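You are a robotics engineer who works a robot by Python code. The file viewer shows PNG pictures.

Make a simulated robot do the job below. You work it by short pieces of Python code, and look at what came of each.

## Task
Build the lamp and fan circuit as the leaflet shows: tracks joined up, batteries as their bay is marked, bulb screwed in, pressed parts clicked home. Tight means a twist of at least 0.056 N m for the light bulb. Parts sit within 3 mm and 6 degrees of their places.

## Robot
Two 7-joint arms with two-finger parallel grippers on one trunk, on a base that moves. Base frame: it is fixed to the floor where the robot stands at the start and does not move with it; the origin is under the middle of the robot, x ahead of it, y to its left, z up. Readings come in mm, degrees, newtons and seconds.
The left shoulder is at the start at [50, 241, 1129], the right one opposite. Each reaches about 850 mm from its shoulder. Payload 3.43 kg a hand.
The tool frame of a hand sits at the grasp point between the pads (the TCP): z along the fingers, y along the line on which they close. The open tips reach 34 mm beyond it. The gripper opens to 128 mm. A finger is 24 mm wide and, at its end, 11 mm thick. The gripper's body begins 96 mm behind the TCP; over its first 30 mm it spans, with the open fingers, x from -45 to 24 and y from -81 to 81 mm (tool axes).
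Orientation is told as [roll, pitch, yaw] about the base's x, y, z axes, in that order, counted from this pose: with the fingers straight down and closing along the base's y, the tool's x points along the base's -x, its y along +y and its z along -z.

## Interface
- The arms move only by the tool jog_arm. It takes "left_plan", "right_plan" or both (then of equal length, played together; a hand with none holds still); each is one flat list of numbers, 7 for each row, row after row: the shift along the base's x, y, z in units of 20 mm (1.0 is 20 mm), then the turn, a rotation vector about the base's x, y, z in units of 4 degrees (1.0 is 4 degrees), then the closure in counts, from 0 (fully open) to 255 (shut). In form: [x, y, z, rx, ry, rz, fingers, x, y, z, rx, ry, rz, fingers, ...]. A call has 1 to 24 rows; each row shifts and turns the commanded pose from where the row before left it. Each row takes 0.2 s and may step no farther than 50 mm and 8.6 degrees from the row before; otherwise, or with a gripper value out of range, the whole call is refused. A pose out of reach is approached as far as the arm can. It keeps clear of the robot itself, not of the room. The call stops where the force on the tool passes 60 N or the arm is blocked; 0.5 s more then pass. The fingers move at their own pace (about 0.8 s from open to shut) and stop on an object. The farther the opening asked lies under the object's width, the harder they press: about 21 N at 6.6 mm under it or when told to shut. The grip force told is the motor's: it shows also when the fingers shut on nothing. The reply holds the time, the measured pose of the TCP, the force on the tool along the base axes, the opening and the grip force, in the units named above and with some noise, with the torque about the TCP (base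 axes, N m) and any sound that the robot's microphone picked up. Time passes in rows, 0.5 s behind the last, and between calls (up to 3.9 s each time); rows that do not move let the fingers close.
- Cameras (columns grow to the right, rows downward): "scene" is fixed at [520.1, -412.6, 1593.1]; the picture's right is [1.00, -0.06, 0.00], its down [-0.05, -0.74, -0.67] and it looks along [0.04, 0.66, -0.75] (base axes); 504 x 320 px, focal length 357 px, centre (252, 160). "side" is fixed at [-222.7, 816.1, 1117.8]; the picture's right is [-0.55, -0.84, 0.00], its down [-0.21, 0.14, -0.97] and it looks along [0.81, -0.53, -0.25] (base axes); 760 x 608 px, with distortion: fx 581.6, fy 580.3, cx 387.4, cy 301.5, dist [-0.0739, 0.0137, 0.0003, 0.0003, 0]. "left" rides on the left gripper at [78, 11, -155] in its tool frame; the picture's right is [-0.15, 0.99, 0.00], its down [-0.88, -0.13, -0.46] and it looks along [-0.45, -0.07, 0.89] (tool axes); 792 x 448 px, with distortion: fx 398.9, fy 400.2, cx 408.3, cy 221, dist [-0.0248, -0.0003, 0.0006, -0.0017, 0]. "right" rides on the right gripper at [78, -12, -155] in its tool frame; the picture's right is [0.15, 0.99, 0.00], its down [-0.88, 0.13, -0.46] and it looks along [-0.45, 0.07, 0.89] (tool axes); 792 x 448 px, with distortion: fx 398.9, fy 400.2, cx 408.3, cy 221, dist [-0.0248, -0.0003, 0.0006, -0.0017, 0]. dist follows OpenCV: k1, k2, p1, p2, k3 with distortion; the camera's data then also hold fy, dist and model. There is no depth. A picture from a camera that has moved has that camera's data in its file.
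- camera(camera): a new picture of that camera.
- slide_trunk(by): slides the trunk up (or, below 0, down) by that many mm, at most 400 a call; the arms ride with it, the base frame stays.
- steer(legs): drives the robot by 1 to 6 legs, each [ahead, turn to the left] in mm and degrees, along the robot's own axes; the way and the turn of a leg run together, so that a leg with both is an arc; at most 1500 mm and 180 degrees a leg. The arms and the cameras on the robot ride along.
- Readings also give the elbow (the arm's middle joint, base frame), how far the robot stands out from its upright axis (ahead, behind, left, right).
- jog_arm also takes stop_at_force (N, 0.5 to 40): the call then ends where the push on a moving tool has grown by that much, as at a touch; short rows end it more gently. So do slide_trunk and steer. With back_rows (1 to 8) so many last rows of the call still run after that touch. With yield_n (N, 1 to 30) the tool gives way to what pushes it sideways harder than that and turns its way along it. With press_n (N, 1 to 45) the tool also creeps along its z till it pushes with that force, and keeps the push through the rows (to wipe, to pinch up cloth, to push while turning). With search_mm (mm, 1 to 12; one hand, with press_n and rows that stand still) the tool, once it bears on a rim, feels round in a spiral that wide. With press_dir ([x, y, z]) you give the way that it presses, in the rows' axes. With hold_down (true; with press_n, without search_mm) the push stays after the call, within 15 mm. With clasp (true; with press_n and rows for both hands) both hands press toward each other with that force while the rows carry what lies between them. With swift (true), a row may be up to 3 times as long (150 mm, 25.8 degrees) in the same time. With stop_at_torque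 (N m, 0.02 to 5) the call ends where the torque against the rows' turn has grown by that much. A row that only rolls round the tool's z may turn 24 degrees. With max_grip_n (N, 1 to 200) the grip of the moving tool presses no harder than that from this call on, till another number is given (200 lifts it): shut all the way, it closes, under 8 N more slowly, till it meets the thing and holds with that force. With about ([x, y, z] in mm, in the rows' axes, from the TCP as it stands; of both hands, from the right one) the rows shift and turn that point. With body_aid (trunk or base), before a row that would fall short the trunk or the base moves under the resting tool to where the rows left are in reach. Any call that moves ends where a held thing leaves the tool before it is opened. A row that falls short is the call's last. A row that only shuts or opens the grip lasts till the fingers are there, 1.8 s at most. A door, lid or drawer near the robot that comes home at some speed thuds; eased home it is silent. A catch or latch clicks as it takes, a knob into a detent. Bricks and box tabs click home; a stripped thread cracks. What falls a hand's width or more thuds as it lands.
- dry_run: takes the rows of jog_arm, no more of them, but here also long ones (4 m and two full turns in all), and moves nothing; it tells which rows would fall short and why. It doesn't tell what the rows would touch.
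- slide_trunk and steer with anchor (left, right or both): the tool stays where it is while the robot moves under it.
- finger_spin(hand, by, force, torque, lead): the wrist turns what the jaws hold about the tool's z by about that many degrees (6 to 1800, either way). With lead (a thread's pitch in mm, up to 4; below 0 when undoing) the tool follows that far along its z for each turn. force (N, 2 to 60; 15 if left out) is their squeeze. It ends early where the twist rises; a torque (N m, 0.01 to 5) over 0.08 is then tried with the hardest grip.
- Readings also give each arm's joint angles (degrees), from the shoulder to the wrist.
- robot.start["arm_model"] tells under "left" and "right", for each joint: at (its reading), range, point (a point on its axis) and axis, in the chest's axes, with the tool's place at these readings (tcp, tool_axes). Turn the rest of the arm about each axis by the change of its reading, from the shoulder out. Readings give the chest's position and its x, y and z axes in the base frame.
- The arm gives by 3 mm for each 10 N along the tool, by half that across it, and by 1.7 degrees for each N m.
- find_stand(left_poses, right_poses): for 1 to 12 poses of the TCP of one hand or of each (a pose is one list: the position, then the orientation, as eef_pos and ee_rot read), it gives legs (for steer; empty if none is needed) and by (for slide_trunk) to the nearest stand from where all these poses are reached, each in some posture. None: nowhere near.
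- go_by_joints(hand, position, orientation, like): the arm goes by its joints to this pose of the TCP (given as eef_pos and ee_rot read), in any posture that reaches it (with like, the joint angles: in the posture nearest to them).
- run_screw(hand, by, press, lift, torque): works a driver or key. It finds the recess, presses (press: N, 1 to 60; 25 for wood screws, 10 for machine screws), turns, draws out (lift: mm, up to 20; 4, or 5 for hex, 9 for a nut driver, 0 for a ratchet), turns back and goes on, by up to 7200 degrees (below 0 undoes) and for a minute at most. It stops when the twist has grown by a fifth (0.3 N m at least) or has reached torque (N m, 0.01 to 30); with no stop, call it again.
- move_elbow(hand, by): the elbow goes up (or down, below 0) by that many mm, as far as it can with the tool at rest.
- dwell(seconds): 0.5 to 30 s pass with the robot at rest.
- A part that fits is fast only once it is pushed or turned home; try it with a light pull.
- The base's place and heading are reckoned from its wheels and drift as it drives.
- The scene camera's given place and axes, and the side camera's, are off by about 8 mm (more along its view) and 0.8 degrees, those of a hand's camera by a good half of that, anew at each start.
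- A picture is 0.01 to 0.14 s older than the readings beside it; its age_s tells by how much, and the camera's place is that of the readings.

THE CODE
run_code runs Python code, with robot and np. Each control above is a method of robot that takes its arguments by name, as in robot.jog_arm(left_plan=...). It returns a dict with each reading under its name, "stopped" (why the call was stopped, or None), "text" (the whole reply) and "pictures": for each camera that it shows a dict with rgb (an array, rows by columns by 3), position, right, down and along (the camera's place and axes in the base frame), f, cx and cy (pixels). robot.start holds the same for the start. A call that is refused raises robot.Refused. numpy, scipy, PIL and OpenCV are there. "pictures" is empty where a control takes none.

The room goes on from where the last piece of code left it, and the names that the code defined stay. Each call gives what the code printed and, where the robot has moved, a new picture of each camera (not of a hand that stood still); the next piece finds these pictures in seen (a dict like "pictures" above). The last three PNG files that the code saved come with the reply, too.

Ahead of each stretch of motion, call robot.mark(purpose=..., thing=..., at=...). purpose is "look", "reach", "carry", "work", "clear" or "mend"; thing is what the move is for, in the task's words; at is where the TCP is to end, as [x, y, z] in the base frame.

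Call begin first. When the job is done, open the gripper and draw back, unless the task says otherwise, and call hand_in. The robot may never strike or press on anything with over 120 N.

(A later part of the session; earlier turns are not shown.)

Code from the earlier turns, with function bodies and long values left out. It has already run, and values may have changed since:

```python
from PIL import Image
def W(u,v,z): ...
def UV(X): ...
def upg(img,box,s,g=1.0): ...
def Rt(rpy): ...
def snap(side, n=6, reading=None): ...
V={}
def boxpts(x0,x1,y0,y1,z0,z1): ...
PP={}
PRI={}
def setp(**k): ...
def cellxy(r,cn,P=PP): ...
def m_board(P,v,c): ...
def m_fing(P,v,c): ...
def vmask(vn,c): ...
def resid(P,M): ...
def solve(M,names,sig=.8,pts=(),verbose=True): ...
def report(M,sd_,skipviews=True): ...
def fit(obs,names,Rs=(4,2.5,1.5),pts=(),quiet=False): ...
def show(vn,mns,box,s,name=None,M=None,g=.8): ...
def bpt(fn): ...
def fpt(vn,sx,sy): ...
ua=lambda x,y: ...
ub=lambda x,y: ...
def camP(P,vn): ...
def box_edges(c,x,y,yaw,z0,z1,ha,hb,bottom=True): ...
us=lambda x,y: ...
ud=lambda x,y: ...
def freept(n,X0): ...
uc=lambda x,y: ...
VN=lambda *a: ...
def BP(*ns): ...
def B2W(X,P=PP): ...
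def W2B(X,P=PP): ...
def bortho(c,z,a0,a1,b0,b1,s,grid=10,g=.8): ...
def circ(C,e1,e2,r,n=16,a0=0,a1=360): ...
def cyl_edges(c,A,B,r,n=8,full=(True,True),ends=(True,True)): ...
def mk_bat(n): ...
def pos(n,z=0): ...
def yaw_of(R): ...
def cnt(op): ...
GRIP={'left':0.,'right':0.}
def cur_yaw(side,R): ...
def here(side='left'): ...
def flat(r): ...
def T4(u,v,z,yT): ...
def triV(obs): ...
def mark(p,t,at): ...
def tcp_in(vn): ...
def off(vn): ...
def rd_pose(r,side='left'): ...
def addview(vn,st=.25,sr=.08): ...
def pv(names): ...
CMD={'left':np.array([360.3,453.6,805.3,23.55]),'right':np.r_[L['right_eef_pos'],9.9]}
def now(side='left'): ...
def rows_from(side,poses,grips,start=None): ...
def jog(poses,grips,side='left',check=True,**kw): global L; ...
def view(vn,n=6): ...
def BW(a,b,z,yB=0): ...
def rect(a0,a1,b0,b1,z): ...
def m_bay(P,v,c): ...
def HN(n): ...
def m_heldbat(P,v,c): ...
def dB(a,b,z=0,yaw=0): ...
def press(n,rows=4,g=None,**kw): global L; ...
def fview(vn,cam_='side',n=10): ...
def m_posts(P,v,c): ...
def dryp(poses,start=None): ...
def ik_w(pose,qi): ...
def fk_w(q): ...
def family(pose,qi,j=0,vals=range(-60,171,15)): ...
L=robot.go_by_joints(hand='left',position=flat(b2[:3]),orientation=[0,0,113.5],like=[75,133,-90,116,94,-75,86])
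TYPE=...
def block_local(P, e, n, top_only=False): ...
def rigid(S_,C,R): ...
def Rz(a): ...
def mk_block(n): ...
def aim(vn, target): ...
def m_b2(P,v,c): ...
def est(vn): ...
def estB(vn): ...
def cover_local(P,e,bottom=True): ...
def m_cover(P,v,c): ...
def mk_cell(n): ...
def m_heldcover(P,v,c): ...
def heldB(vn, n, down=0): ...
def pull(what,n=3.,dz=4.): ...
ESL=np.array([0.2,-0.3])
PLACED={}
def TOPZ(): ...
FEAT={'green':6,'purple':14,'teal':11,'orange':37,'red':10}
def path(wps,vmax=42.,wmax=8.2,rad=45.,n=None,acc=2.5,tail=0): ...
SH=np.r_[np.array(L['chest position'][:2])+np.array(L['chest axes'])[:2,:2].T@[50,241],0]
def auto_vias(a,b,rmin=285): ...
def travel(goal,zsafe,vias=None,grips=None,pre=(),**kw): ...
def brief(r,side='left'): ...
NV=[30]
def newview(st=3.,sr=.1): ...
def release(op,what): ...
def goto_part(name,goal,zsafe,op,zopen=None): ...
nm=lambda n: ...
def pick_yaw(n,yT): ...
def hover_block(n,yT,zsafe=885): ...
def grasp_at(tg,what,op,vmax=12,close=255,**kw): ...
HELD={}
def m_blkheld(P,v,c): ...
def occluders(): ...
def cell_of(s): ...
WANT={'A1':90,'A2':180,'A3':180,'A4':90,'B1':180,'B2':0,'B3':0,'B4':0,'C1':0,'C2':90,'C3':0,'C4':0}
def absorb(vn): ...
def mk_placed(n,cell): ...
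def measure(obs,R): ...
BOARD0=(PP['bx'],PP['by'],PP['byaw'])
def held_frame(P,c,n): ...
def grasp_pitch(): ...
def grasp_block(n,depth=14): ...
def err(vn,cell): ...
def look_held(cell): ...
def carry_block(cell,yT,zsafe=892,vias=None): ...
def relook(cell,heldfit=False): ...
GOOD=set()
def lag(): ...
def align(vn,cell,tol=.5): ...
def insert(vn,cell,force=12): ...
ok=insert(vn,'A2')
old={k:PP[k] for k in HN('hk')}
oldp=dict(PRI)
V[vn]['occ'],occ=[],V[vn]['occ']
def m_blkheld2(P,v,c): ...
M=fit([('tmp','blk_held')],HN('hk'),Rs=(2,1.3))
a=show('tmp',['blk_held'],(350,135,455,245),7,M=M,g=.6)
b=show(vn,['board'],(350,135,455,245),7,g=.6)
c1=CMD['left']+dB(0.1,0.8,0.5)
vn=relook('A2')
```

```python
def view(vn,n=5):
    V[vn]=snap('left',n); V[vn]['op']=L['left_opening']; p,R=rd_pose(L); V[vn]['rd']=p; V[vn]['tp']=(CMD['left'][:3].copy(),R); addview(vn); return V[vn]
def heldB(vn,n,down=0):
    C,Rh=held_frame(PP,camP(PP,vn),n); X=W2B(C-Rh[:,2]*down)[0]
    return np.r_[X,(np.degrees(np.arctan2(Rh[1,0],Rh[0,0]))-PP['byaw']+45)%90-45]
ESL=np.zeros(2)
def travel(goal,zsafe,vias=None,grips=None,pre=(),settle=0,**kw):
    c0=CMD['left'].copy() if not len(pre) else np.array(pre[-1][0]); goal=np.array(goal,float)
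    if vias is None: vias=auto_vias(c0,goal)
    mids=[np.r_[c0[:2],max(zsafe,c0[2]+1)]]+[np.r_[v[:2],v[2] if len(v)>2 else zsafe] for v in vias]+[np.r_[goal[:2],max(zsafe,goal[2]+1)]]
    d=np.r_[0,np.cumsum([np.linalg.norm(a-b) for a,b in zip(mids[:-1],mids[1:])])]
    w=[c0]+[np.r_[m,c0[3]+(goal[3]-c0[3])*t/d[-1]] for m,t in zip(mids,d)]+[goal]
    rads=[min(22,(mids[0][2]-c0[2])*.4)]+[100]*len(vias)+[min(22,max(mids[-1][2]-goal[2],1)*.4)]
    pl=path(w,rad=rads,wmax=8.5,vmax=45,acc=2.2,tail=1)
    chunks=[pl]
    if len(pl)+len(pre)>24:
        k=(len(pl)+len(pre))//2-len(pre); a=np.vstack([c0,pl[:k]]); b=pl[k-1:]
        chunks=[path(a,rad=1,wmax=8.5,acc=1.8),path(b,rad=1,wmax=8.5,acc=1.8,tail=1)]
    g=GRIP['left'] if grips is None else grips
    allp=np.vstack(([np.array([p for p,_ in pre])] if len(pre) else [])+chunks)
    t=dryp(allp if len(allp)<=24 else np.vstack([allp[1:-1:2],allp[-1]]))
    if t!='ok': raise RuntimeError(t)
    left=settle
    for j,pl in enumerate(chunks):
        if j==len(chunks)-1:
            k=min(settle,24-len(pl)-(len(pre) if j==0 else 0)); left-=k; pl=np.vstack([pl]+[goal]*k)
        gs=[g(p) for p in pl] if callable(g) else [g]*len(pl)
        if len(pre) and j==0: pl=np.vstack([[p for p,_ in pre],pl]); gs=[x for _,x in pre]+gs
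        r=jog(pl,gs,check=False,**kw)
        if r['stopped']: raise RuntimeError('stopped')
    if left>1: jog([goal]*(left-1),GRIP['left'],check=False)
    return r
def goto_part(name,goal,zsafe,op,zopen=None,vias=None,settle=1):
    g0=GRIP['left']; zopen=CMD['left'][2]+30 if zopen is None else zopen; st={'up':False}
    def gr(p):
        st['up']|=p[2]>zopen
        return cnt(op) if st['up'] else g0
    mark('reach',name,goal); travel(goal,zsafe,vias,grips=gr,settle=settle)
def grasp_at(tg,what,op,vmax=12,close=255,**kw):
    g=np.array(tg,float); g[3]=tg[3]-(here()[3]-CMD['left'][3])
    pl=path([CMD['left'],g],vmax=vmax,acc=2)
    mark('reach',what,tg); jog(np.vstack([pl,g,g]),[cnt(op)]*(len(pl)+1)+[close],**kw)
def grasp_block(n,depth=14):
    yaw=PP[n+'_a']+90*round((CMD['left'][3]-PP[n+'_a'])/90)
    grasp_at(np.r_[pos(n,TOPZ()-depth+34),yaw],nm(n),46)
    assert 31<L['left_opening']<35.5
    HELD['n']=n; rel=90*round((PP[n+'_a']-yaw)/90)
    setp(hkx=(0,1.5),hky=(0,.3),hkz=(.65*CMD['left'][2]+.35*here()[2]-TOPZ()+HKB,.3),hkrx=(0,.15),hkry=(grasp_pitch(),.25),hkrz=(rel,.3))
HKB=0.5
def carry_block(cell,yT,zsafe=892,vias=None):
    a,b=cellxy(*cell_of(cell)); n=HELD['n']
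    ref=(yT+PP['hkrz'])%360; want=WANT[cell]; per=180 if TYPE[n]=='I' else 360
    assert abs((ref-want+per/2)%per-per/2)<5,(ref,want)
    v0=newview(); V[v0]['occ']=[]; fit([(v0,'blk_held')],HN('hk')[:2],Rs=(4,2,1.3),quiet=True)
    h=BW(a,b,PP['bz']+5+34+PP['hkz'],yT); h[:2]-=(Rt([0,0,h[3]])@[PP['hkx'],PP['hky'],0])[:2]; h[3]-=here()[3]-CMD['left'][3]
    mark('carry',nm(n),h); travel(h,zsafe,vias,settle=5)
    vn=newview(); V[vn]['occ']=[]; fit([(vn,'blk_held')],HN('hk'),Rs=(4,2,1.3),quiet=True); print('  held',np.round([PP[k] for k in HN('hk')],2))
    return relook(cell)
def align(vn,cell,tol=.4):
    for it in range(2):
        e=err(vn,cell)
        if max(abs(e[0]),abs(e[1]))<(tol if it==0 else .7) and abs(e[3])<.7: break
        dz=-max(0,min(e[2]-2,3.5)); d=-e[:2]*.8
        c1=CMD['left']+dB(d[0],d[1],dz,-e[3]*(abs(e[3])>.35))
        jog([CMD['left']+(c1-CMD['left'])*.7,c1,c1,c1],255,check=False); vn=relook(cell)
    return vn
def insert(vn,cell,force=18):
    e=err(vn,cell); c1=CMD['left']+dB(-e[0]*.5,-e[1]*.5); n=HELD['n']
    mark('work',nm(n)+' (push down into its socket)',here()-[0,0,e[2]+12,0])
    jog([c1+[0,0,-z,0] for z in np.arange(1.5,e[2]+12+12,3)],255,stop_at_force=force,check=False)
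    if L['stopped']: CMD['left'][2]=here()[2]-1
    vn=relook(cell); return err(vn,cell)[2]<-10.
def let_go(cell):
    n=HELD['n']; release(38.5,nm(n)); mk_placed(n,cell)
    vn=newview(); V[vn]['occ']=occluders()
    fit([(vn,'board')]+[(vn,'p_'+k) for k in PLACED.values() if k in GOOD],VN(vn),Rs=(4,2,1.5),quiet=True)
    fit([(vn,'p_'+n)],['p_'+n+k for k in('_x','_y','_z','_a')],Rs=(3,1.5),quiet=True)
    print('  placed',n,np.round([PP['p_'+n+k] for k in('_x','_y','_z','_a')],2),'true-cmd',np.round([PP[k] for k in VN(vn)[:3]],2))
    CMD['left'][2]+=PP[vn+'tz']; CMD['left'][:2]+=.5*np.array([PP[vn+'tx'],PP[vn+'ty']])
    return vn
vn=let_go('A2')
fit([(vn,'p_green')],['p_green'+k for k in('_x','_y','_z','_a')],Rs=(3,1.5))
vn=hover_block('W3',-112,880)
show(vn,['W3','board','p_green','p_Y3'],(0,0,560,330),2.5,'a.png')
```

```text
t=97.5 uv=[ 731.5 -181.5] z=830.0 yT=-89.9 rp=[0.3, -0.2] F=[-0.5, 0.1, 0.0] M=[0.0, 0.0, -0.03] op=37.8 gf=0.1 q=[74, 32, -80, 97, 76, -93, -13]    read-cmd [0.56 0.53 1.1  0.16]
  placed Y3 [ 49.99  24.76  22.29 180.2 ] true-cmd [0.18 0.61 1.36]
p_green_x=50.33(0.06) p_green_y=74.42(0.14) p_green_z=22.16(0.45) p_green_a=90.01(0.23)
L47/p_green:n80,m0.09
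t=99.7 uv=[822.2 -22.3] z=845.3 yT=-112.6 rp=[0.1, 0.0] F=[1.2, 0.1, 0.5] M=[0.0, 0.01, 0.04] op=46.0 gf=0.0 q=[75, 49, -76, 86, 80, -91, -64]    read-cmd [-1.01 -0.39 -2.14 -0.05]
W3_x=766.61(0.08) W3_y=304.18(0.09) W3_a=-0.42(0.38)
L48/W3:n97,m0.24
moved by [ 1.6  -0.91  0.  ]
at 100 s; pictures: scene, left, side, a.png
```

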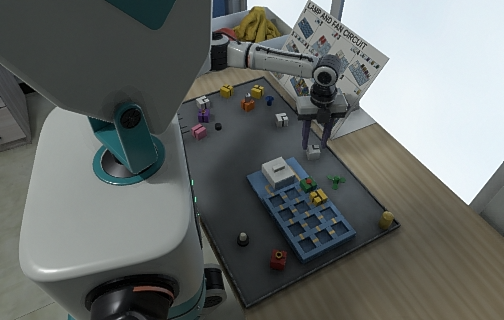

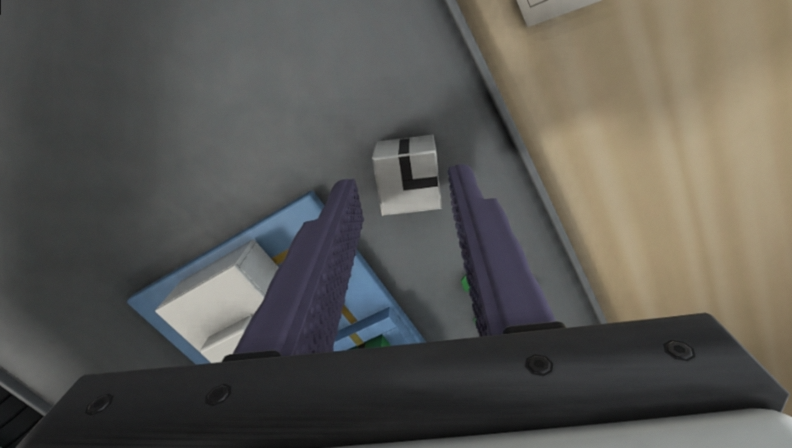

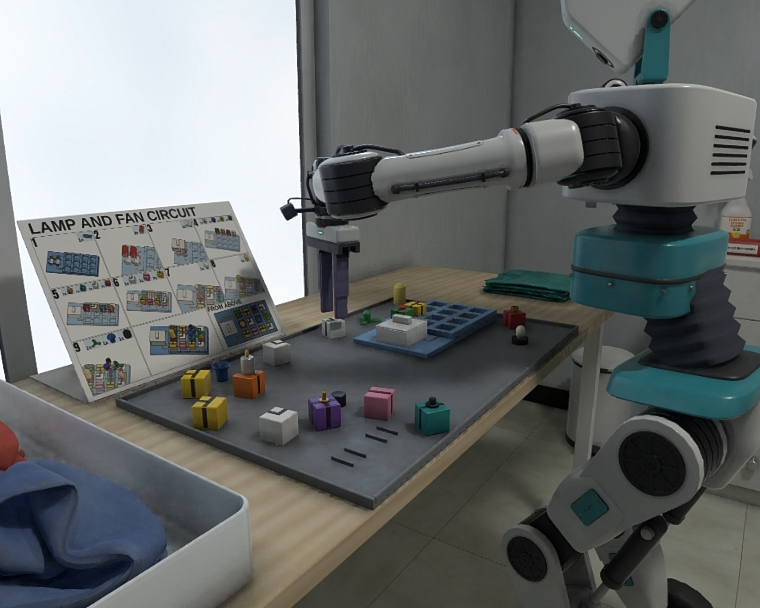

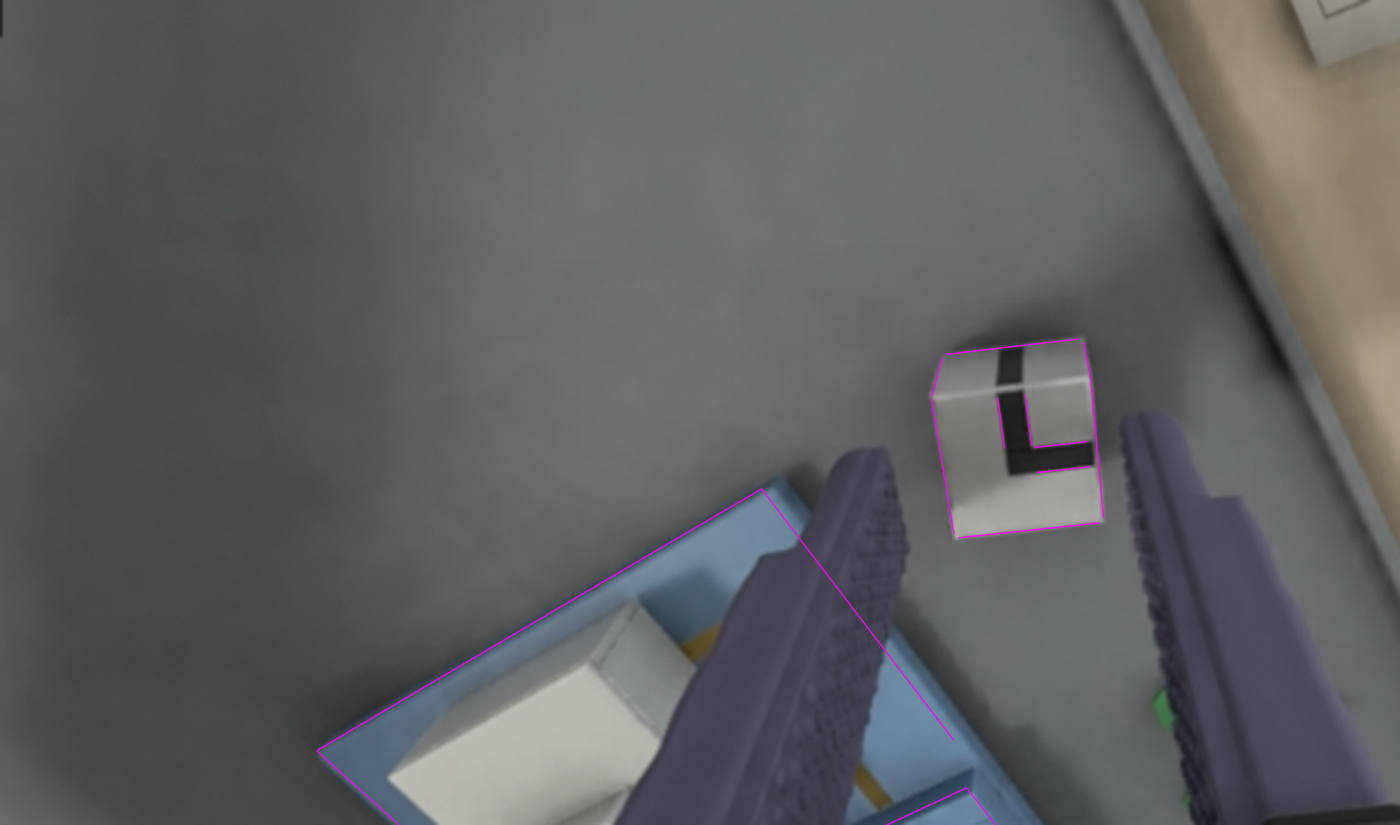

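```python
GOOD|={'green','Y3'}
grasp_block('W3')
vn=carry_block('A4',0,888)
vn=align(vn,'A4'); ok=insert(vn,'A4'); print(ok)
```

```text
t=101.5 uv=[823.5 -24.5] z=816.6 yT=-113.4 rp=[0.0, 0.0] F=[-0.5, 0.4, -0.2] M=[0.04, 0.01, -0.05] op=33.2 gf=21.5 q=[73, 48, -77, 84, 78, -89, -65]    read-cmd [-0.61 -0.98 -2.84  0.28]
t=106.4 uv=[ 730.1 -280.2] z=844.9 yT=-0.1 rp=[0.2, -0.4] F=[0.1, -0.4, 0.1] M=[0.04, -0.01, 0.01] op=33.2 gf=21.2 q=[74, 13, -76, 81, 72, -98, 78]    read-cmd [-2.08 -1.54 -2.6   0.18]
  held [ 1.3  -0.05 19.27 -0.01  0.21 90.  ]
  view [-1.29 -1.15 -2.27] n 855 med 0.17 ERR [-1.33 -0.41  2.96 -0.01]
t=107.3 uv=[ 733.4 -280.1] z=845.3 yT=-0.1 rp=[0.2, -0.4] F=[0.6, 0.5, 0.0] M=[0.0, 0.02, 0.01] op=33.2 gf=20.9 q=[74, 13, -76, 81, 72, -98, 78]    read-cmd [ 0.08 -0.86 -1.24  0.18]
  view [-0.53 -1.31 -1.42] n 841 med 0.15 ERR [ 0.37 -0.55  2.85 -0.01]
t=109.9 uv=[ 732.5 -281. ] z=830.3 yT=-0.1 rp=[0.1, -0.1] F=[0.7, 0.2, 2.2] M=[-0.03, -0.05, -0.01] op=33.2 gf=20.1 q=[72, 13, -76, 80, 71, -96, 77] stopped in row 9 (left hand): the force on the tool changed by as much as w   read-cmd [-0.14 -2.14  9.26  0.18]
  view [-0.79 -1.73  0.83] n 852 med 0.18 ERR [ -0.48  -0.54 -12.13  -0.03]
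True
at 110 s; pictures: scene, left, side
```

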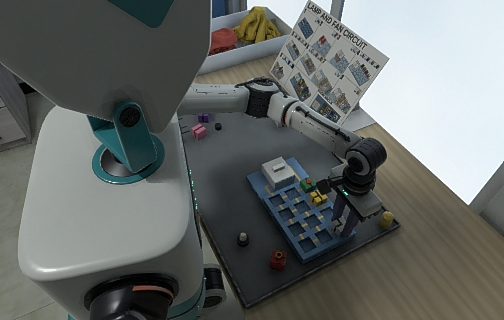

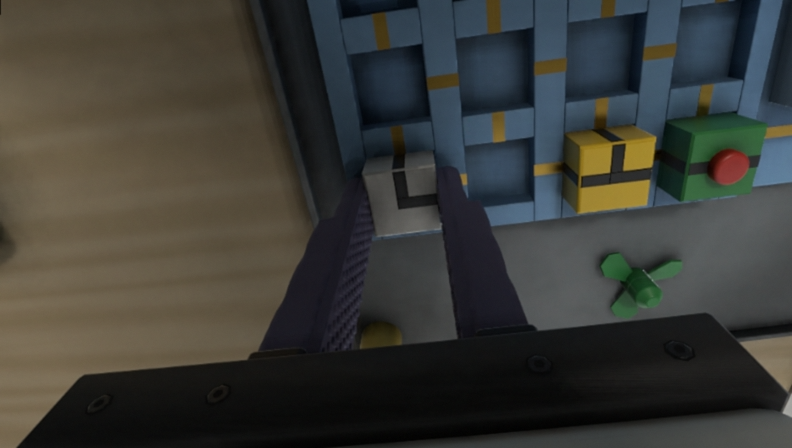

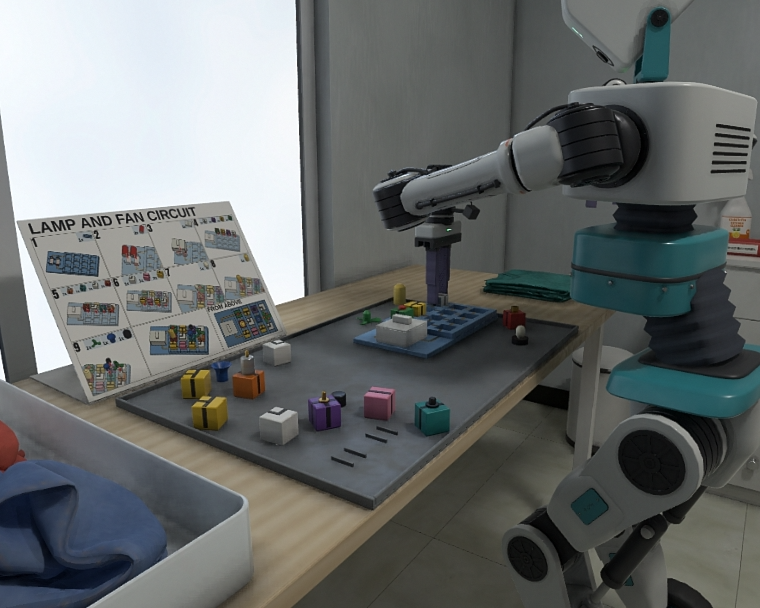

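```python
_let_go=let_go
def let_go(cell):
    vn=_let_go(cell); CMD['left'][2]-=1.3; GOOD.add(HELD['n']); return vn
let_go('A4')
vn=hover_block('purple',-32,885)
grasp_block('purple')
vn=carry_block('A3',0,895)
show(vn,['blk_held','board','p_W3','p_Y3'],(200,30,620,330),3,'a.png')
```

```text
t=110.5 uv=[ 731.4 -280.5] z=827.9 yT=-0.1 rp=[0.1, -0.1] F=[-0.4, -0.4, 0.1] M=[0.03, 0.0, -0.01] op=38.0 gf=0.2 q=[72, 13, -76, 80, 71, -96, 77]    read-cmd [-1.34 -2.14 -1.4   0.18]
  placed W3 [ 50.42 -75.1   24.5   90.02] true-cmd [-0.19 -0.66 -0.55]
t=114.7 uv=[589.  290.1] z=850.2 yT=-32.3 rp=[0.0, 0.0] F=[-0.3, -0.4, -0.5] M=[0.02, 0.03, -0.04] op=46.1 gf=0.1 q=[64, 117, -84, 116, 94, -70, -21]    read-cmd [-0.08 -0.47  2.76 -0.03]
purple_x=424.83(0.09) purple_y=500.36(0.11) purple_a=171.50(0.41)
L55/purple:n84,m0.34
moved by [-1.45  0.49  0.  ]
t=116.7 uv=[588.3 290.8] z=820.6 yT=-31.7 rp=[0.1, -0.1] F=[-0.2, 1.0, -0.4] M=[-0.01, 0.04, 0.01] op=32.8 gf=21.2 q=[63, 116, -88, 114, 91, -65, -20]    read-cmd [ 0.47 -0.56  1.16  0.06]
t=121.4 uv=[ 730.7 -231.9] z=851.9 yT=0.1 rp=[0.2, -0.2] F=[-0.9, -0.3, -0.2] M=[0.0, -0.01, -0.02] op=32.8 gf=21.1 q=[75, 22, -78, 90, 76, -97, 79]    read-cmd [ 2.17 -1.47  3.    0.17]
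  held [ -2.06   0.02  20.65   0.     0.26 179.97]
  view [ 0.89 -1.57  2.62] n 873 med 0.16 ERR [ 0.26 -1.53  7.89  0.17]
at 121 s; pictures: scene, left, side, a.png
```

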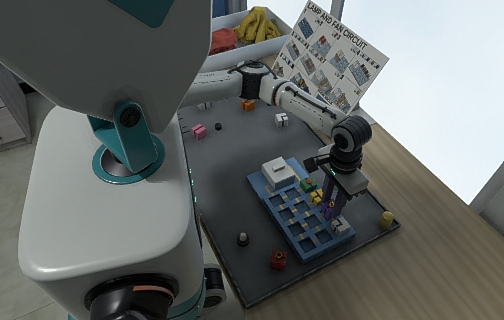

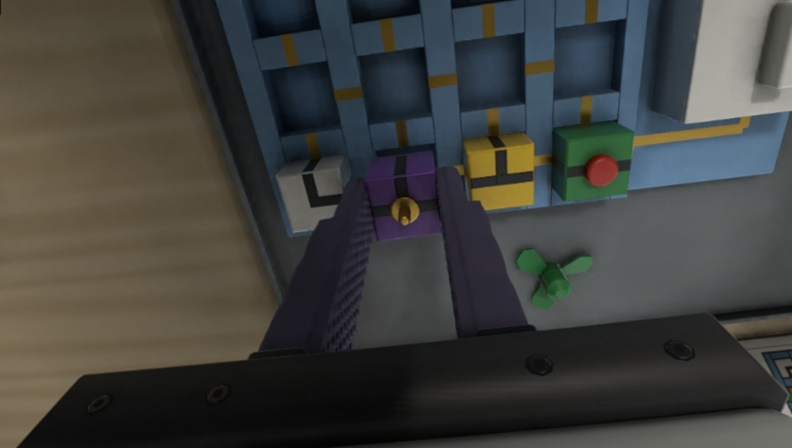

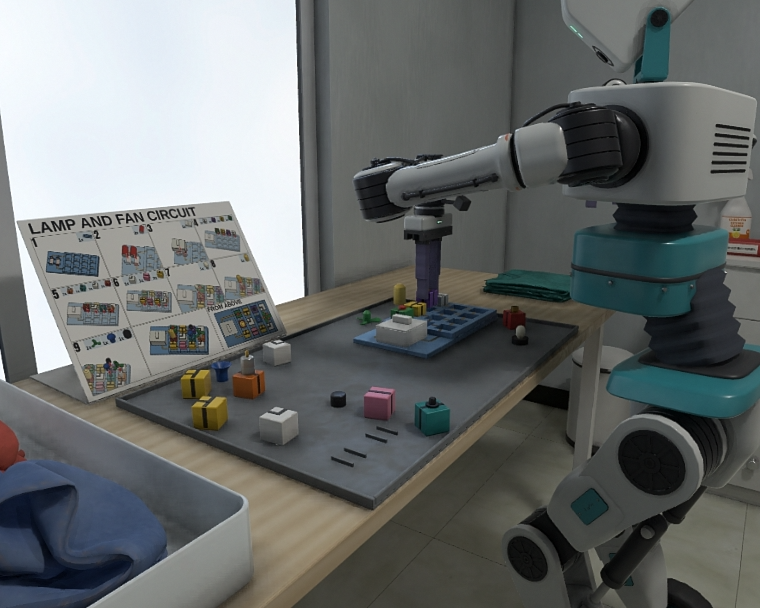

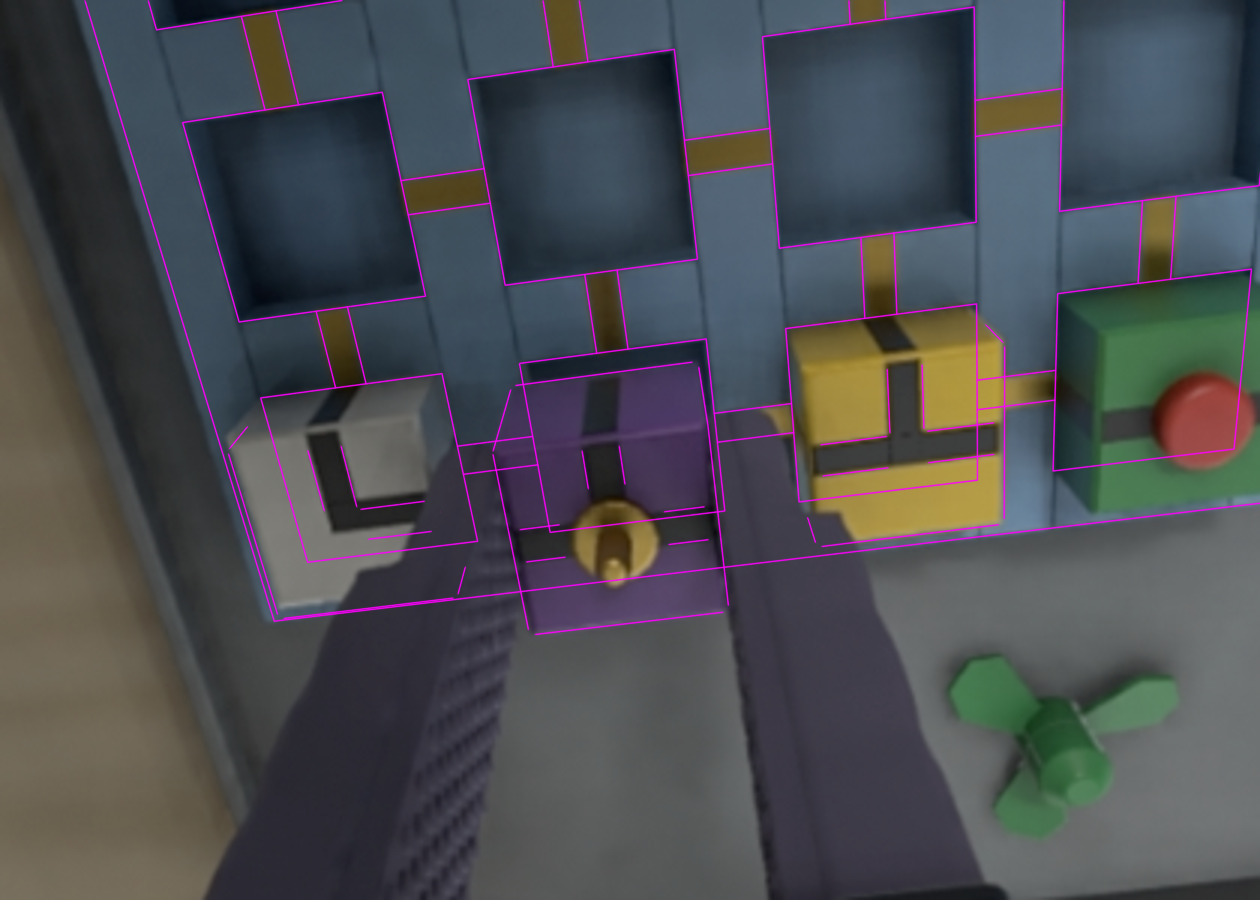

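```python
PP['p_W3_z']=22.2; PP['p_W3_x']=50; PRI['p_W3_z']=(22.2,1.5)
fit([(vn,'p_W3')],['p_W3'+k for k in('_x','_y','_z','_a')],Rs=(1.5,1.5))
GZ={'rd':820.6,'cmd':819.44,'hov':2.76}
def refine_held(vn):
    z=np.mean([GZ['rd'],GZ['cmd']+GZ['hov'],GZ['cmd']+PP[vn+'tz']])-TOPZ()+.6
    PRI['hkz']=(z,.6); PP['hkz']=z; occ=V[vn]['occ']; V[vn]['occ']=[]
    fit([(vn,'blk_held')],HN('hk'),Rs=(4,2,1.3),quiet=True); V[vn]['occ']=occ
    print('  held',round(z,2),np.round([PP[k] for k in HN('hk')],2))
refine_held(vn); print(err(vn,'A3'))
vn=align(vn,'A3'); ok=insert(vn,'A3'); print(ok)
```

```text
p_W3_x=49.63(0.29) p_W3_y=-75.44(0.26) p_W3_z=22.06(0.66) p_W3_a=90.29(0.46)
L58/p_W3:n32,m0.19
  held 22.78 [ -2.41  -0.02  21.62   0.01   0.3  179.97]
[ 0.59 -1.57  6.92  0.16]
t=122.3 uv=[ 727.6 -229.4] z=846.1 yT=0.1 rp=[0.2, -0.2] F=[-0.1, -0.2, -0.1] M=[-0.01, 0.0, 0.01] op=32.8 gf=21.4 q=[75, 23, -78, 91, 76, -96, 79]    read-cmd [-0.7  -1.34  0.7   0.17]
  view [-1.17 -0.98  1.17] n 875 med 0.17 ERR [-1.55  1.05  1.97  0.18]
t=123.2 uv=[ 728.8 -231.7] z=846.1 yT=0.1 rp=[0.1, -0.2] F=[0.6, 0.2, -0.7] M=[0.02, 0.0, -0.01] op=32.8 gf=21.2 q=[75, 23, -78, 90, 76, -96, 79]    read-cmd [-0.17 -2.65  0.7   0.17]
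  view [-1.77 -1.76  1.85] n 884 med 0.16 ERR [-1.17 -0.28  2.65  0.17]
t=125.7 uv=[ 730.2 -231.1] z=831.8 yT=0.0 rp=[0.2, -0.1] F=[-2.1, 0.7, 2.3] M=[0.0, 0.09, -0.04] op=32.8 gf=21.0 q=[73, 22, -78, 89, 74, -95, 78] stopped in row 9 (left hand): the force on the tool changed by as much as w   read-cmd [ 0.45 -1.91 11.9   0.07]
  view [-0.45 -1.75  1.95] n 867 med 0.16 ERR [  0.52  -0.62 -11.85   0.06]
True
at 126 s; pictures: scene, left, side
```

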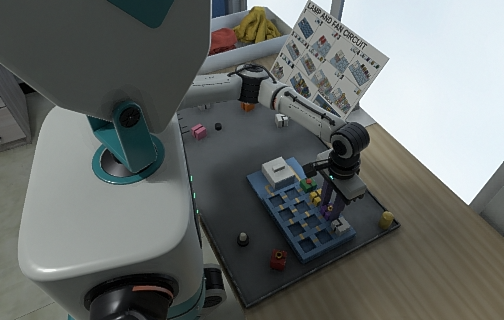

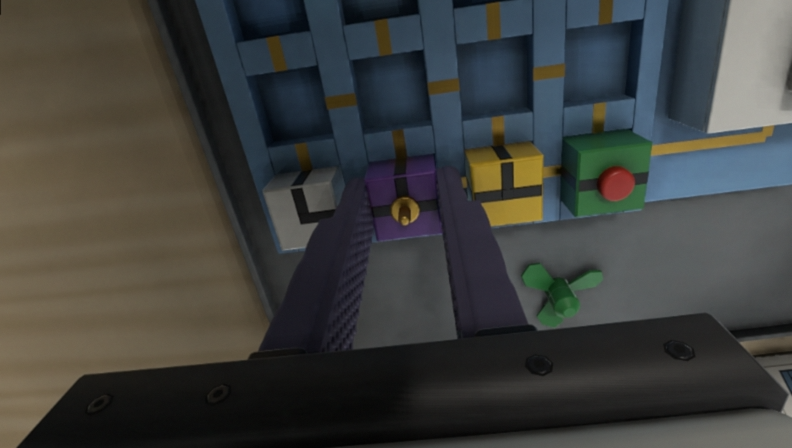

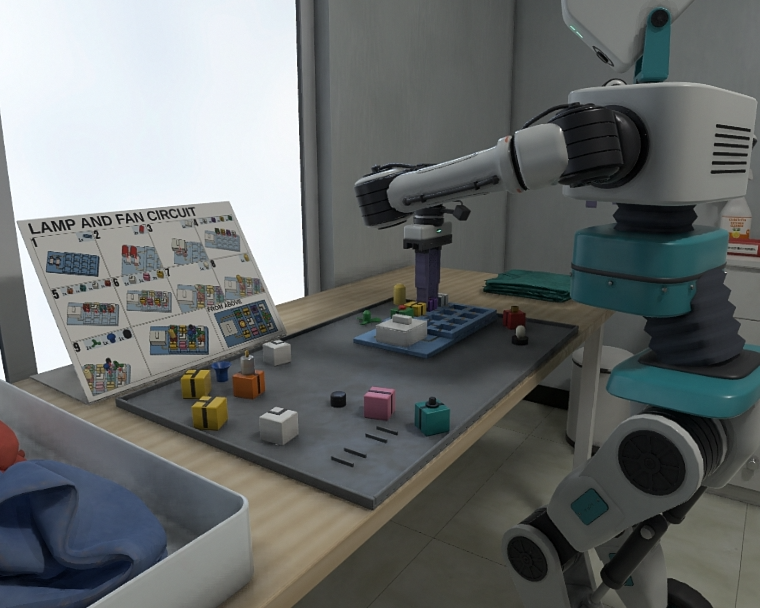

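```python
def do_pick(n,yT,zsafe=885):
    hover_block(n,yT,zsafe); GZ['hov']=(here()-CMD['left'])[2]
    vn=f'L{NV[0]}'; PP[vn+'tz']=.8*GZ['hov']
    fit([(vn,n)],BP(n),Rs=(3,1.5),quiet=True)
    yaw=PP[n+'_a']+90*round((CMD['left'][3]-PP[n+'_a'])/90)
    grasp_at(np.r_[pos(n,TOPZ()-14+34-.6*GZ['hov']),yaw],nm(n),46)
    assert 31<L['left_opening']<35.5
    HELD['n']=n; rel=90*round((PP[n+'_a']-yaw)/90); GZ['rd']=here()[2]; GZ['cmd']=CMD['left'][2]
    setp(hkx=(0,1.5),hky=(0,.3),hkz=((GZ['rd']+GZ['cmd']+GZ['hov'])/2-TOPZ()+.5,.5),hkrx=(0,.15),hkry=(grasp_pitch(),.25),hkrz=(rel,.3))
def align(vn,cell,tol=.7):
    for it in range(2):
        e=err(vn,cell)
        if max(abs(e[0]),abs(e[1]))<(tol if it==0 else 1.4) and abs(e[3])<.8: break
        dz=-max(0,min(e[2]-2.5,3.5)); d=-e[:2]*.65
        c1=CMD['left']+dB(d[0],d[1],dz,-e[3]*(abs(e[3])>.35))
        jog([CMD['left']+(c1-CMD['left'])*.7,c1,c1],255,check=False); vn=relook(cell)
    return vn
def do_place(cell,yT,zsafe=895,vias=None):
    vn=carry_block(cell,yT,zsafe,vias); refine_held(vn); print('  ERR',err(vn,cell))
    assert np.abs(err(vn,cell)[:2]).max()<4.5
    vn=align(vn,cell); ok=insert(vn,cell); print('IN' if ok else 'NOT IN'); return ok
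def let_go(cell):
    n=HELD['n']; release(38.5,nm(n)); mk_placed(n,cell); k='p_'+n
    vn=newview(); V[vn]['occ']=occluders()
    fit([(vn,'board')]+[(vn,'p_'+q) for q in PLACED.values() if q in GOOD],VN(vn),Rs=(4,2,1.5),quiet=True)
    PP[k+'_z']=22.2; PRI[k+'_z']=(22.2,.7)
    fit([(vn,k)],[k+s for s in('_x','_y','_z','_a')],Rs=(1.8,1.3),quiet=True)
    print('  placed',n,np.round([PP[k+s] for s in('_x','_y','_z','_a')],2),'true-cmd',np.round([PP[s] for s in VN(vn)[:3]],2))
    CMD['left'][2]+=PP[vn+'tz']-.3; CMD['left'][:2]+=.4*np.array([PP[vn+'tx'],PP[vn+'ty']]); GOOD.add(n)
    return vn
let_go('A3')
do_pick('red',-41,890)
ok=do_place('B1',-180,895)
```

```text
t=126.9 uv=[ 730.1 -230.9] z=831.9 yT=0.1 rp=[0.2, -0.2] F=[0.5, 0.0, -0.1] M=[-0.04, -0.01, 0.01] op=38.9 gf=0.1 q=[73, 23, -78, 90, 74, -95, 78]    read-cmd [ 0.25 -1.81  1.1   0.17]
  placed purple [ 50.26 -25.41  23.17 180.18] true-cmd [-0.57 -1.58  1.74]
t=129.4 uv=[ 551.2 -280.6] z=844.6 yT=-40.8 rp=[0.5, -0.2] F=[-0.4, 0.3, 0.0] M=[0.0, 0.0, 0.02] op=45.9 gf=0.1 q=[76, 12, -86, 114, 78, -96, 73]    read-cmd [ 2.05 -1.33 -2.84  0.4 ]
red_x=614.59(0.12) red_y=-38.43(0.09) red_a=-17.85(0.42)
L63/red:n79,m0.42
moved by [-0.56 -0.06  0.  ]
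t=131.4 uv=[ 548.6 -278.5] z=819.2 yT=-40.8 rp=[0.5, -0.2] F=[0.0, -1.0, 0.4] M=[0.02, 0.01, -0.02] op=32.8 gf=21.5 q=[74, 13, -89, 114, 74, -94, 73]    read-cmd [ 0.06 -0.73 -1.94  0.43]
t=136.3 uv=[ 682.6 -130. ] z=847.1 yT=-180.1 rp=[0.3, -0.1] F=[-0.1, 0.3, -1.3] M=[0.01, 0.0, -0.01] op=32.8 gf=21.5 q=[77, 44, -84, 113, 80, -91, -98]    read-cmd [-0.37 -0.1  -0.71  0.34]
t=136.8 uv=[ 682.6 -130. ] z=847.4 yT=-180.1 rp=[0.3, -0.1] F=[-0.7, 0.7, -0.4] M=[-0.03, 0.01, 0.04] op=32.8 gf=20.6 q=[77, 44, -84, 113, 80, -91, -98]    read-cmd [-0.27 -0.1  -0.41  0.34]
  held [-1.39 -0.18 19.75 -0.01  0.17 -0.04]
  view [ 0.85  1.21 -0.19] n 1045 med 0.2 ERR [ 1.4   0.66  4.87 -0.05]
  held 20.64 [-1.61 -0.14 20.24 -0.01  0.23 -0.02]
  ERR [ 1.21  0.61  4.38 -0.03]
t=137.5 uv=[ 681.8 -130.9] z=844.9 yT=-180.1 rp=[0.3, -0.1] F=[0.2, 0.2, -0.3] M=[0.03, 0.03, -0.02] op=32.8 gf=21.3 q=[77, 44, -84, 113, 80, -91, -98]    read-cmd [-0.11 -0.52 -1.03  0.34]
  view [ 0.4   0.95 -0.29] n 1070 med 0.2 ERR [-0.06  0.17  2.4  -0.04]
t=139.9 uv=[ 681.3 -131.1] z=830.7 yT=-180.1 rp=[0.3, -0.1] F=[0.4, 0.7, 1.4] M=[0.0, -0.01, 0.02] op=32.8 gf=21.3 q=[75, 44, -84, 113, 78, -90, -98] stopped in row 9 (left hand): the force on the tool changed by as much as w   read-cmd [-0.57 -0.86 10.27  0.34]
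  view [-0.04  0.76  1.46] n 1114 med 0.22 ERR [ -0.48   0.02 -12.07  -0.04]
IN
at 140 s; pictures: scene, left, side
```

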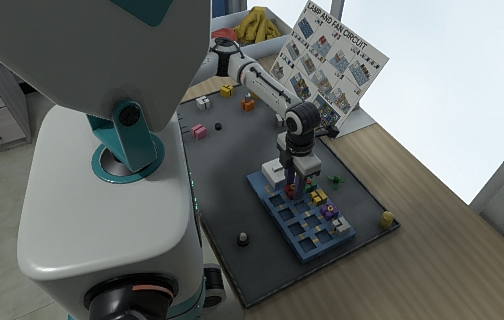

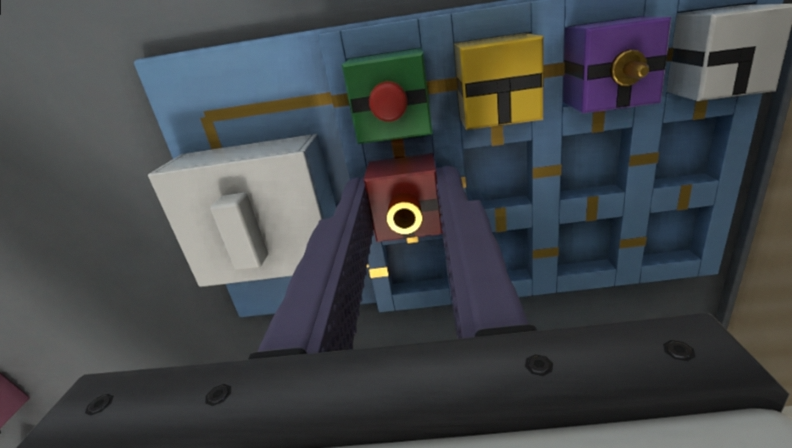

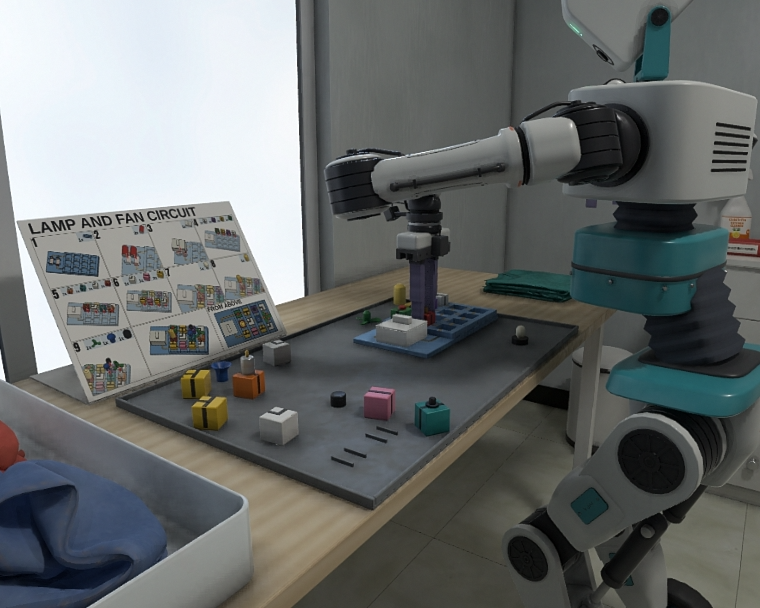

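```python
let_go('B1')
c0=CMD['left']; y=pick_yaw('teal',-123); print(y,UV(SH),np.linalg.norm(pos('teal')-SH))
for zs in(865,):
    for via in[(600,130),(560,200)]:
        t=np.r_[pos('teal',zs),y]
        print(via,dryp([c0+[0,0,60,0],np.r_[W(620,90,885),-140],np.r_[W(*via,875),-120],t,t-[0,0,17,0],t-[0,0,46,0],t,np.r_[W(*via,885),-120],np.r_[W(620,90,895),-140],BW(0,-25,895,-180)]))
```

```text
t=140.6 uv=[ 681.7 -130.6] z=828.9 yT=-180.1 rp=[0.3, -0.2] F=[-1.3, 0.4, -0.7] M=[0.0, -0.01, -0.03] op=38.2 gf=0.0 q=[75, 44, -84, 113, 78, -90, -98]    read-cmd [-0.37 -0.26 -0.8   0.34]
  placed red [ -0.25  74.91  22.59 179.99] true-cmd [-0.14  0.93  0.24]
-99.91980389236193 [351.08  24.01   0.  ] 229.25048203372185
(600, 130) ok
(560, 200) ok
at 141 s; pictures: scene, left, side
```

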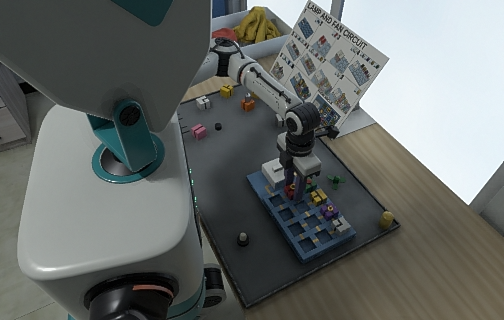

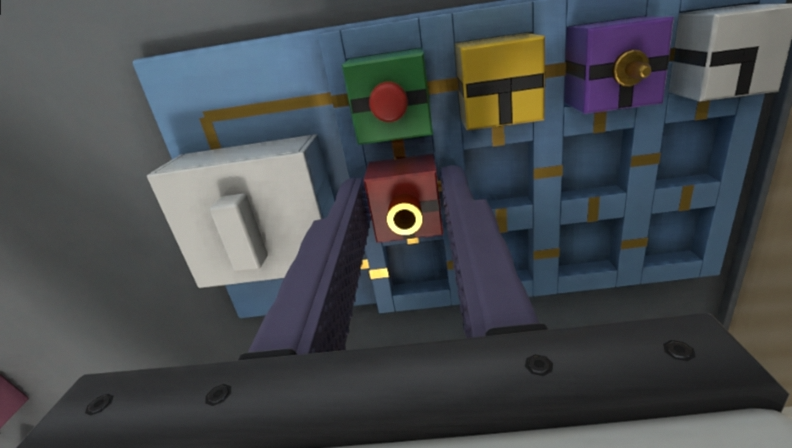

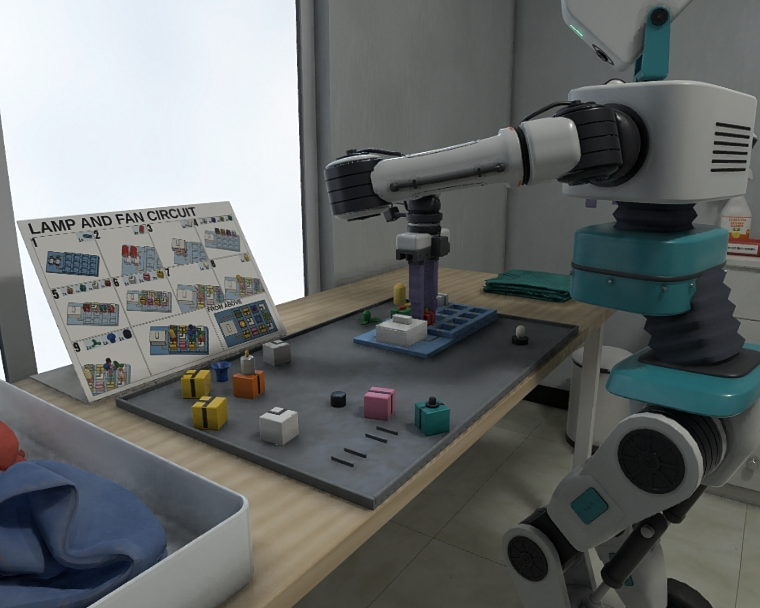

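```python
def travel(goal,zsafe,vias=None,grips=None,pre=(),settle=0,**kw):
    c0=CMD['left'].copy(); goal=np.array(goal,float)
    z0,z1=zsafe if np.ndim(zsafe) else (zsafe,zsafe)
    if vias is None: vias=auto_vias(c0,goal)
    mids=[np.r_[c0[:2],max(z0,c0[2]+1)]]+[np.r_[v[:2],v[2] if len(v)>2 else max(z0,z1)] for v in vias]+[np.r_[goal[:2],max(z1,goal[2]+1)]]
    d=np.r_[0,np.cumsum([np.linalg.norm(a-b) for a,b in zip(mids[:-1],mids[1:])])]
    w=[c0]+[np.r_[m,c0[3]+(goal[3]-c0[3])*t/d[-1]] for m,t in zip(mids,d)]+[goal]
    rads=[min(22,(mids[0][2]-c0[2])*.4)]+[100]*len(vias)+[min(22,max(mids[-1][2]-goal[2],1)*.4)]
    vm=kw.pop('vmax',45)
    pl=path(w,rad=rads,wmax=8.5,vmax=vm,acc=2.2,tail=1)
    chunks=[pl]
    if len(pl)>24:
        k=len(pl)//2; a=np.vstack([c0,pl[:k]]); b=pl[k-1:]
        chunks=[path(a,rad=1,wmax=8.5,vmax=vm,acc=1.8),path(b,rad=1,wmax=8.5,vmax=vm,acc=1.8,tail=1)]
    g=GRIP['left'] if grips is None else grips
    allp=np.vstack(chunks)
    t=dryp(allp if len(allp)<=24 else np.vstack([allp[1:-1:2],allp[-1]]))
    if t!='ok': raise RuntimeError(t)
    for j,pl in enumerate(chunks):
        if j==len(chunks)-1: pl=np.vstack([pl]+[goal]*min(settle,24-len(pl)))
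        gs=[g(p) for p in pl] if callable(g) else [g]*len(pl)
        r=jog(pl,gs,check=False,**kw)
        if r['stopped']: raise RuntimeError('stopped')
    return r
def hover_block(n,yT,zsafe=885,vias=None):
    z=max(TOPZ()+34+14,TOPZ()+FEAT.get(n,0)+30)
    goto_part(nm(n),np.r_[pos(n,z),pick_yaw(n,yT)],zsafe,46,vias=vias)
    vn=newview(.25,.08)
    for k in BP(n): PRI[k]=(PP[k],4.)
    old=pos(n); M=fit([(vn,n)],BP(n),Rs=(6,3,1.5),quiet=True); r=resid(PP,M)[0]; print('  moved by',(pos(n)-old)[:2],len(r),np.median(abs(r)).round(2))
    assert np.linalg.norm(pos(n)-old)<5 and len(r)>30
    return vn
def do_pick(n,yT,zsafe=885,vias=None):
    vn=hover_block(n,yT,zsafe,vias); GZ['hov']=(here()-CMD['left'])[2]
    PP[vn+'tz']=.8*GZ['hov']
    fit([(vn,n)],BP(n),Rs=(3,1.5),quiet=True)
    yaw=PP[n+'_a']+90*round((CMD['left'][3]-PP[n+'_a'])/90)
    grasp_at(np.r_[pos(n,TOPZ()-14+34-.6*GZ['hov']),yaw],nm(n),46)
    assert 31<L['left_opening']<35.5
    HELD['n']=n; rel=90*round((PP[n+'_a']-yaw)/90); GZ['rd']=here()[2]; GZ['cmd']=CMD['left'][2]
    setp(hkx=(0,1.5),hky=(0,.3),hkz=((GZ['rd']+GZ['cmd']+GZ['hov'])/2-TOPZ()+.5,.5),hkrx=(0,.15),hkry=(grasp_pitch(),.25),hkrz=(rel,.3))
do_pick('teal',-123,(880,864),[W(605,135,878)])
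ok=do_place('B3',-180,(866,897),[W(605,140,890)])
```

```text
t=144.0 uv=[462.1 223.6] z=846.6 yT=-123.0 rp=[0.2, -0.3] F=[-0.5, 0.0, -0.1] M=[0.01, 0.01, 0.01] op=46.1 gf=0.0 q=[73, 141, -97, 143, 84, -68, -107]    read-cmd [-1.1  -0.69 -0.84  0.22]
  moved by [0.77 0.59] 79 0.2
t=145.8 uv=[463.3 223.8] z=821.1 yT=-123.6 rp=[0.3, -0.3] F=[0.3, -0.6, 0.1] M=[-0.01, 0.0, 0.0] op=32.9 gf=20.7 q=[72, 137, -103, 141, 79, -64, -106]    read-cmd [-0.94 -0.86  1.16  0.12]
t=150.5 uv=[ 682.1 -230.7] z=849.1 yT=-179.8 rp=[0.1, -0.3] F=[-0.3, 0.0, -0.7] M=[0.0, 0.01, 0.0] op=32.9 gf=21.2 q=[77, 25, -83, 101, 79, -94, -92]    read-cmd [ 0.37 -0.96 -0.06  0.33]
  held [ -0.58  -0.06  20.95  -0.03   0.35 180.06]
  view [0.25 0.41 1.13] n 886 med 0.23 ERR [0.6  0.43 6.35 0.43]
  held 21.59 [ -0.68  -0.11  21.17  -0.03   0.37 180.08]
  ERR [0.51 0.47 6.13 0.45]
t=153.1 uv=[ 681.8 -231. ] z=832.9 yT=-179.8 rp=[0.1, -0.3] F=[0.4, 1.5, 2.9] M=[-0.02, 0.0, -0.01] op=32.9 gf=21.0 q=[75, 25, -84, 100, 77, -92, -92] stopped in row 10 (left hand): the force on the tool changed by as much as    read-cmd [ 0.41 -1.04 12.24  0.33]
  view [0.75 0.12 1.74] n 917 med 0.23 ERR [  0.63  -0.36 -10.51   0.47]
IN
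at 153 s; pictures: scene, left, side
```

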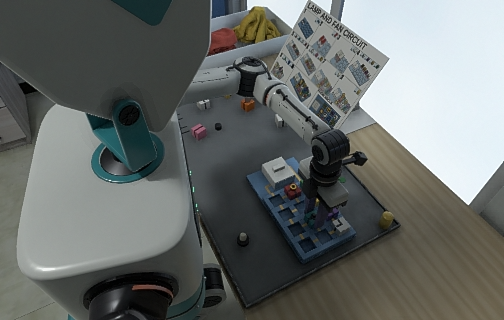

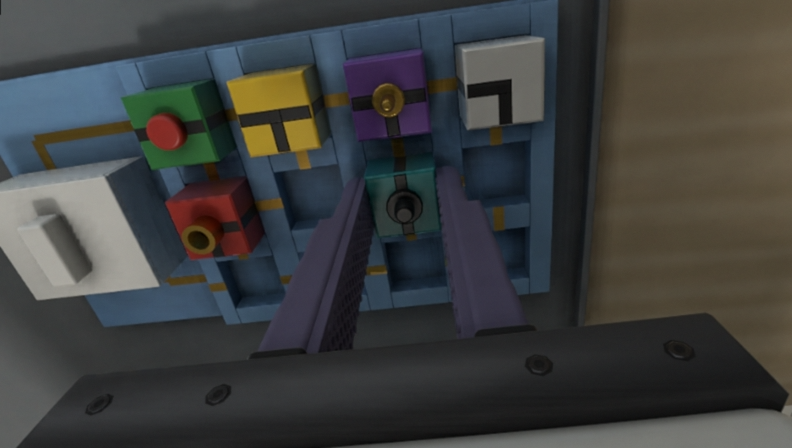

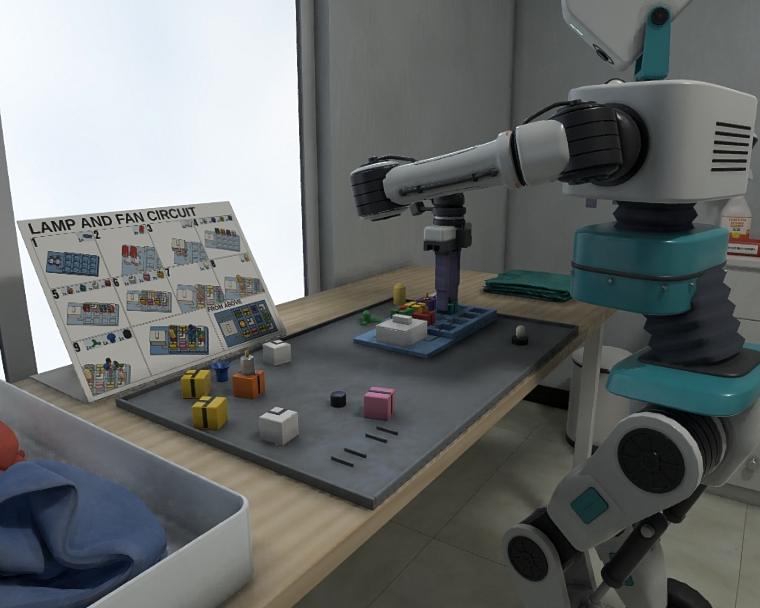

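```python
let_go('B3')
do_pick('orange',-74,(885,895))
VO=f'L{NV[0]}'
ok=do_place('B4',-90,(885,900))
```

```text
t=153.9 uv=[ 681.5 -230.7] z=832.4 yT=-180.0 rp=[0.1, -0.3] F=[0.2, -0.6, 0.5] M=[0.0, -0.02, 0.01] op=38.3 gf=0.0 q=[75, 25, -84, 100, 77, -92, -93]    read-cmd [ 0.01 -0.84  0.5   0.13]
  placed teal [ -0.1  -25.26  22.31   0.07] true-cmd [0.33 0.12 0.72]
t=157.7 uv=[749. 272.] z=867.3 yT=-75.4 rp=[0.3, -0.4] F=[-0.7, -0.3, 0.0] M=[-0.01, -0.01, 0.0] op=46.0 gf=0.1 q=[66, 88, -70, 87, 90, -85, -63]    read-cmd [ 1.55 -1.58  0.86  0.03]
  moved by [-1.32  0.56] 70 0.13
t=160.2 uv=[747.1 273.4] z=818.8 yT=-75.7 rp=[0.3, -0.3] F=[-0.7, 1.0, 0.8] M=[0.0, -0.01, 0.02] op=33.0 gf=20.9 q=[61, 87, -73, 86, 89, -77, -64]    read-cmd [ 0.48 -1.46 -0.12 -0.01]
t=165.1 uv=[ 680.3 -280. ] z=846.7 yT=-89.7 rp=[0.3, -0.5] F=[-1.0, 1.1, -0.6] M=[0.0, -0.02, -0.02] op=33.0 gf=21.2 q=[76, 16, -82, 93, 77, -94, -1]    read-cmd [-0.69 -1.26 -1.65  0.29]
  held [-0.47 -0.14 20.07 -0.01  0.32 90.03]
  view [-0.96  0.28 -1.38] n 684 med 0.16 ERR [-0.59  0.47  3.92  0.46]
  held 19.87 [-0.3  -0.13 19.5  -0.01  0.32 90.03]
  ERR [-0.58  0.65  4.48  0.46]
t=167.8 uv=[ 681.9 -280.7] z=832.1 yT=-89.8 rp=[0.5, 0.0] F=[-0.9, 0.6, 2.6] M=[-0.03, 0.04, -0.04] op=33.0 gf=20.9 q=[75, 16, -83, 92, 75, -93, -2] stopped in row 9 (left hand): the force on the tool changed by as much as w   read-cmd [ 0.61 -1.07  9.25  0.19]
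  view [-0.   -0.27  0.34] n 711 med 0.17 ERR [  0.53  -0.12 -11.06   0.29]
IN
at 168 s; pictures: scene, left, side
```

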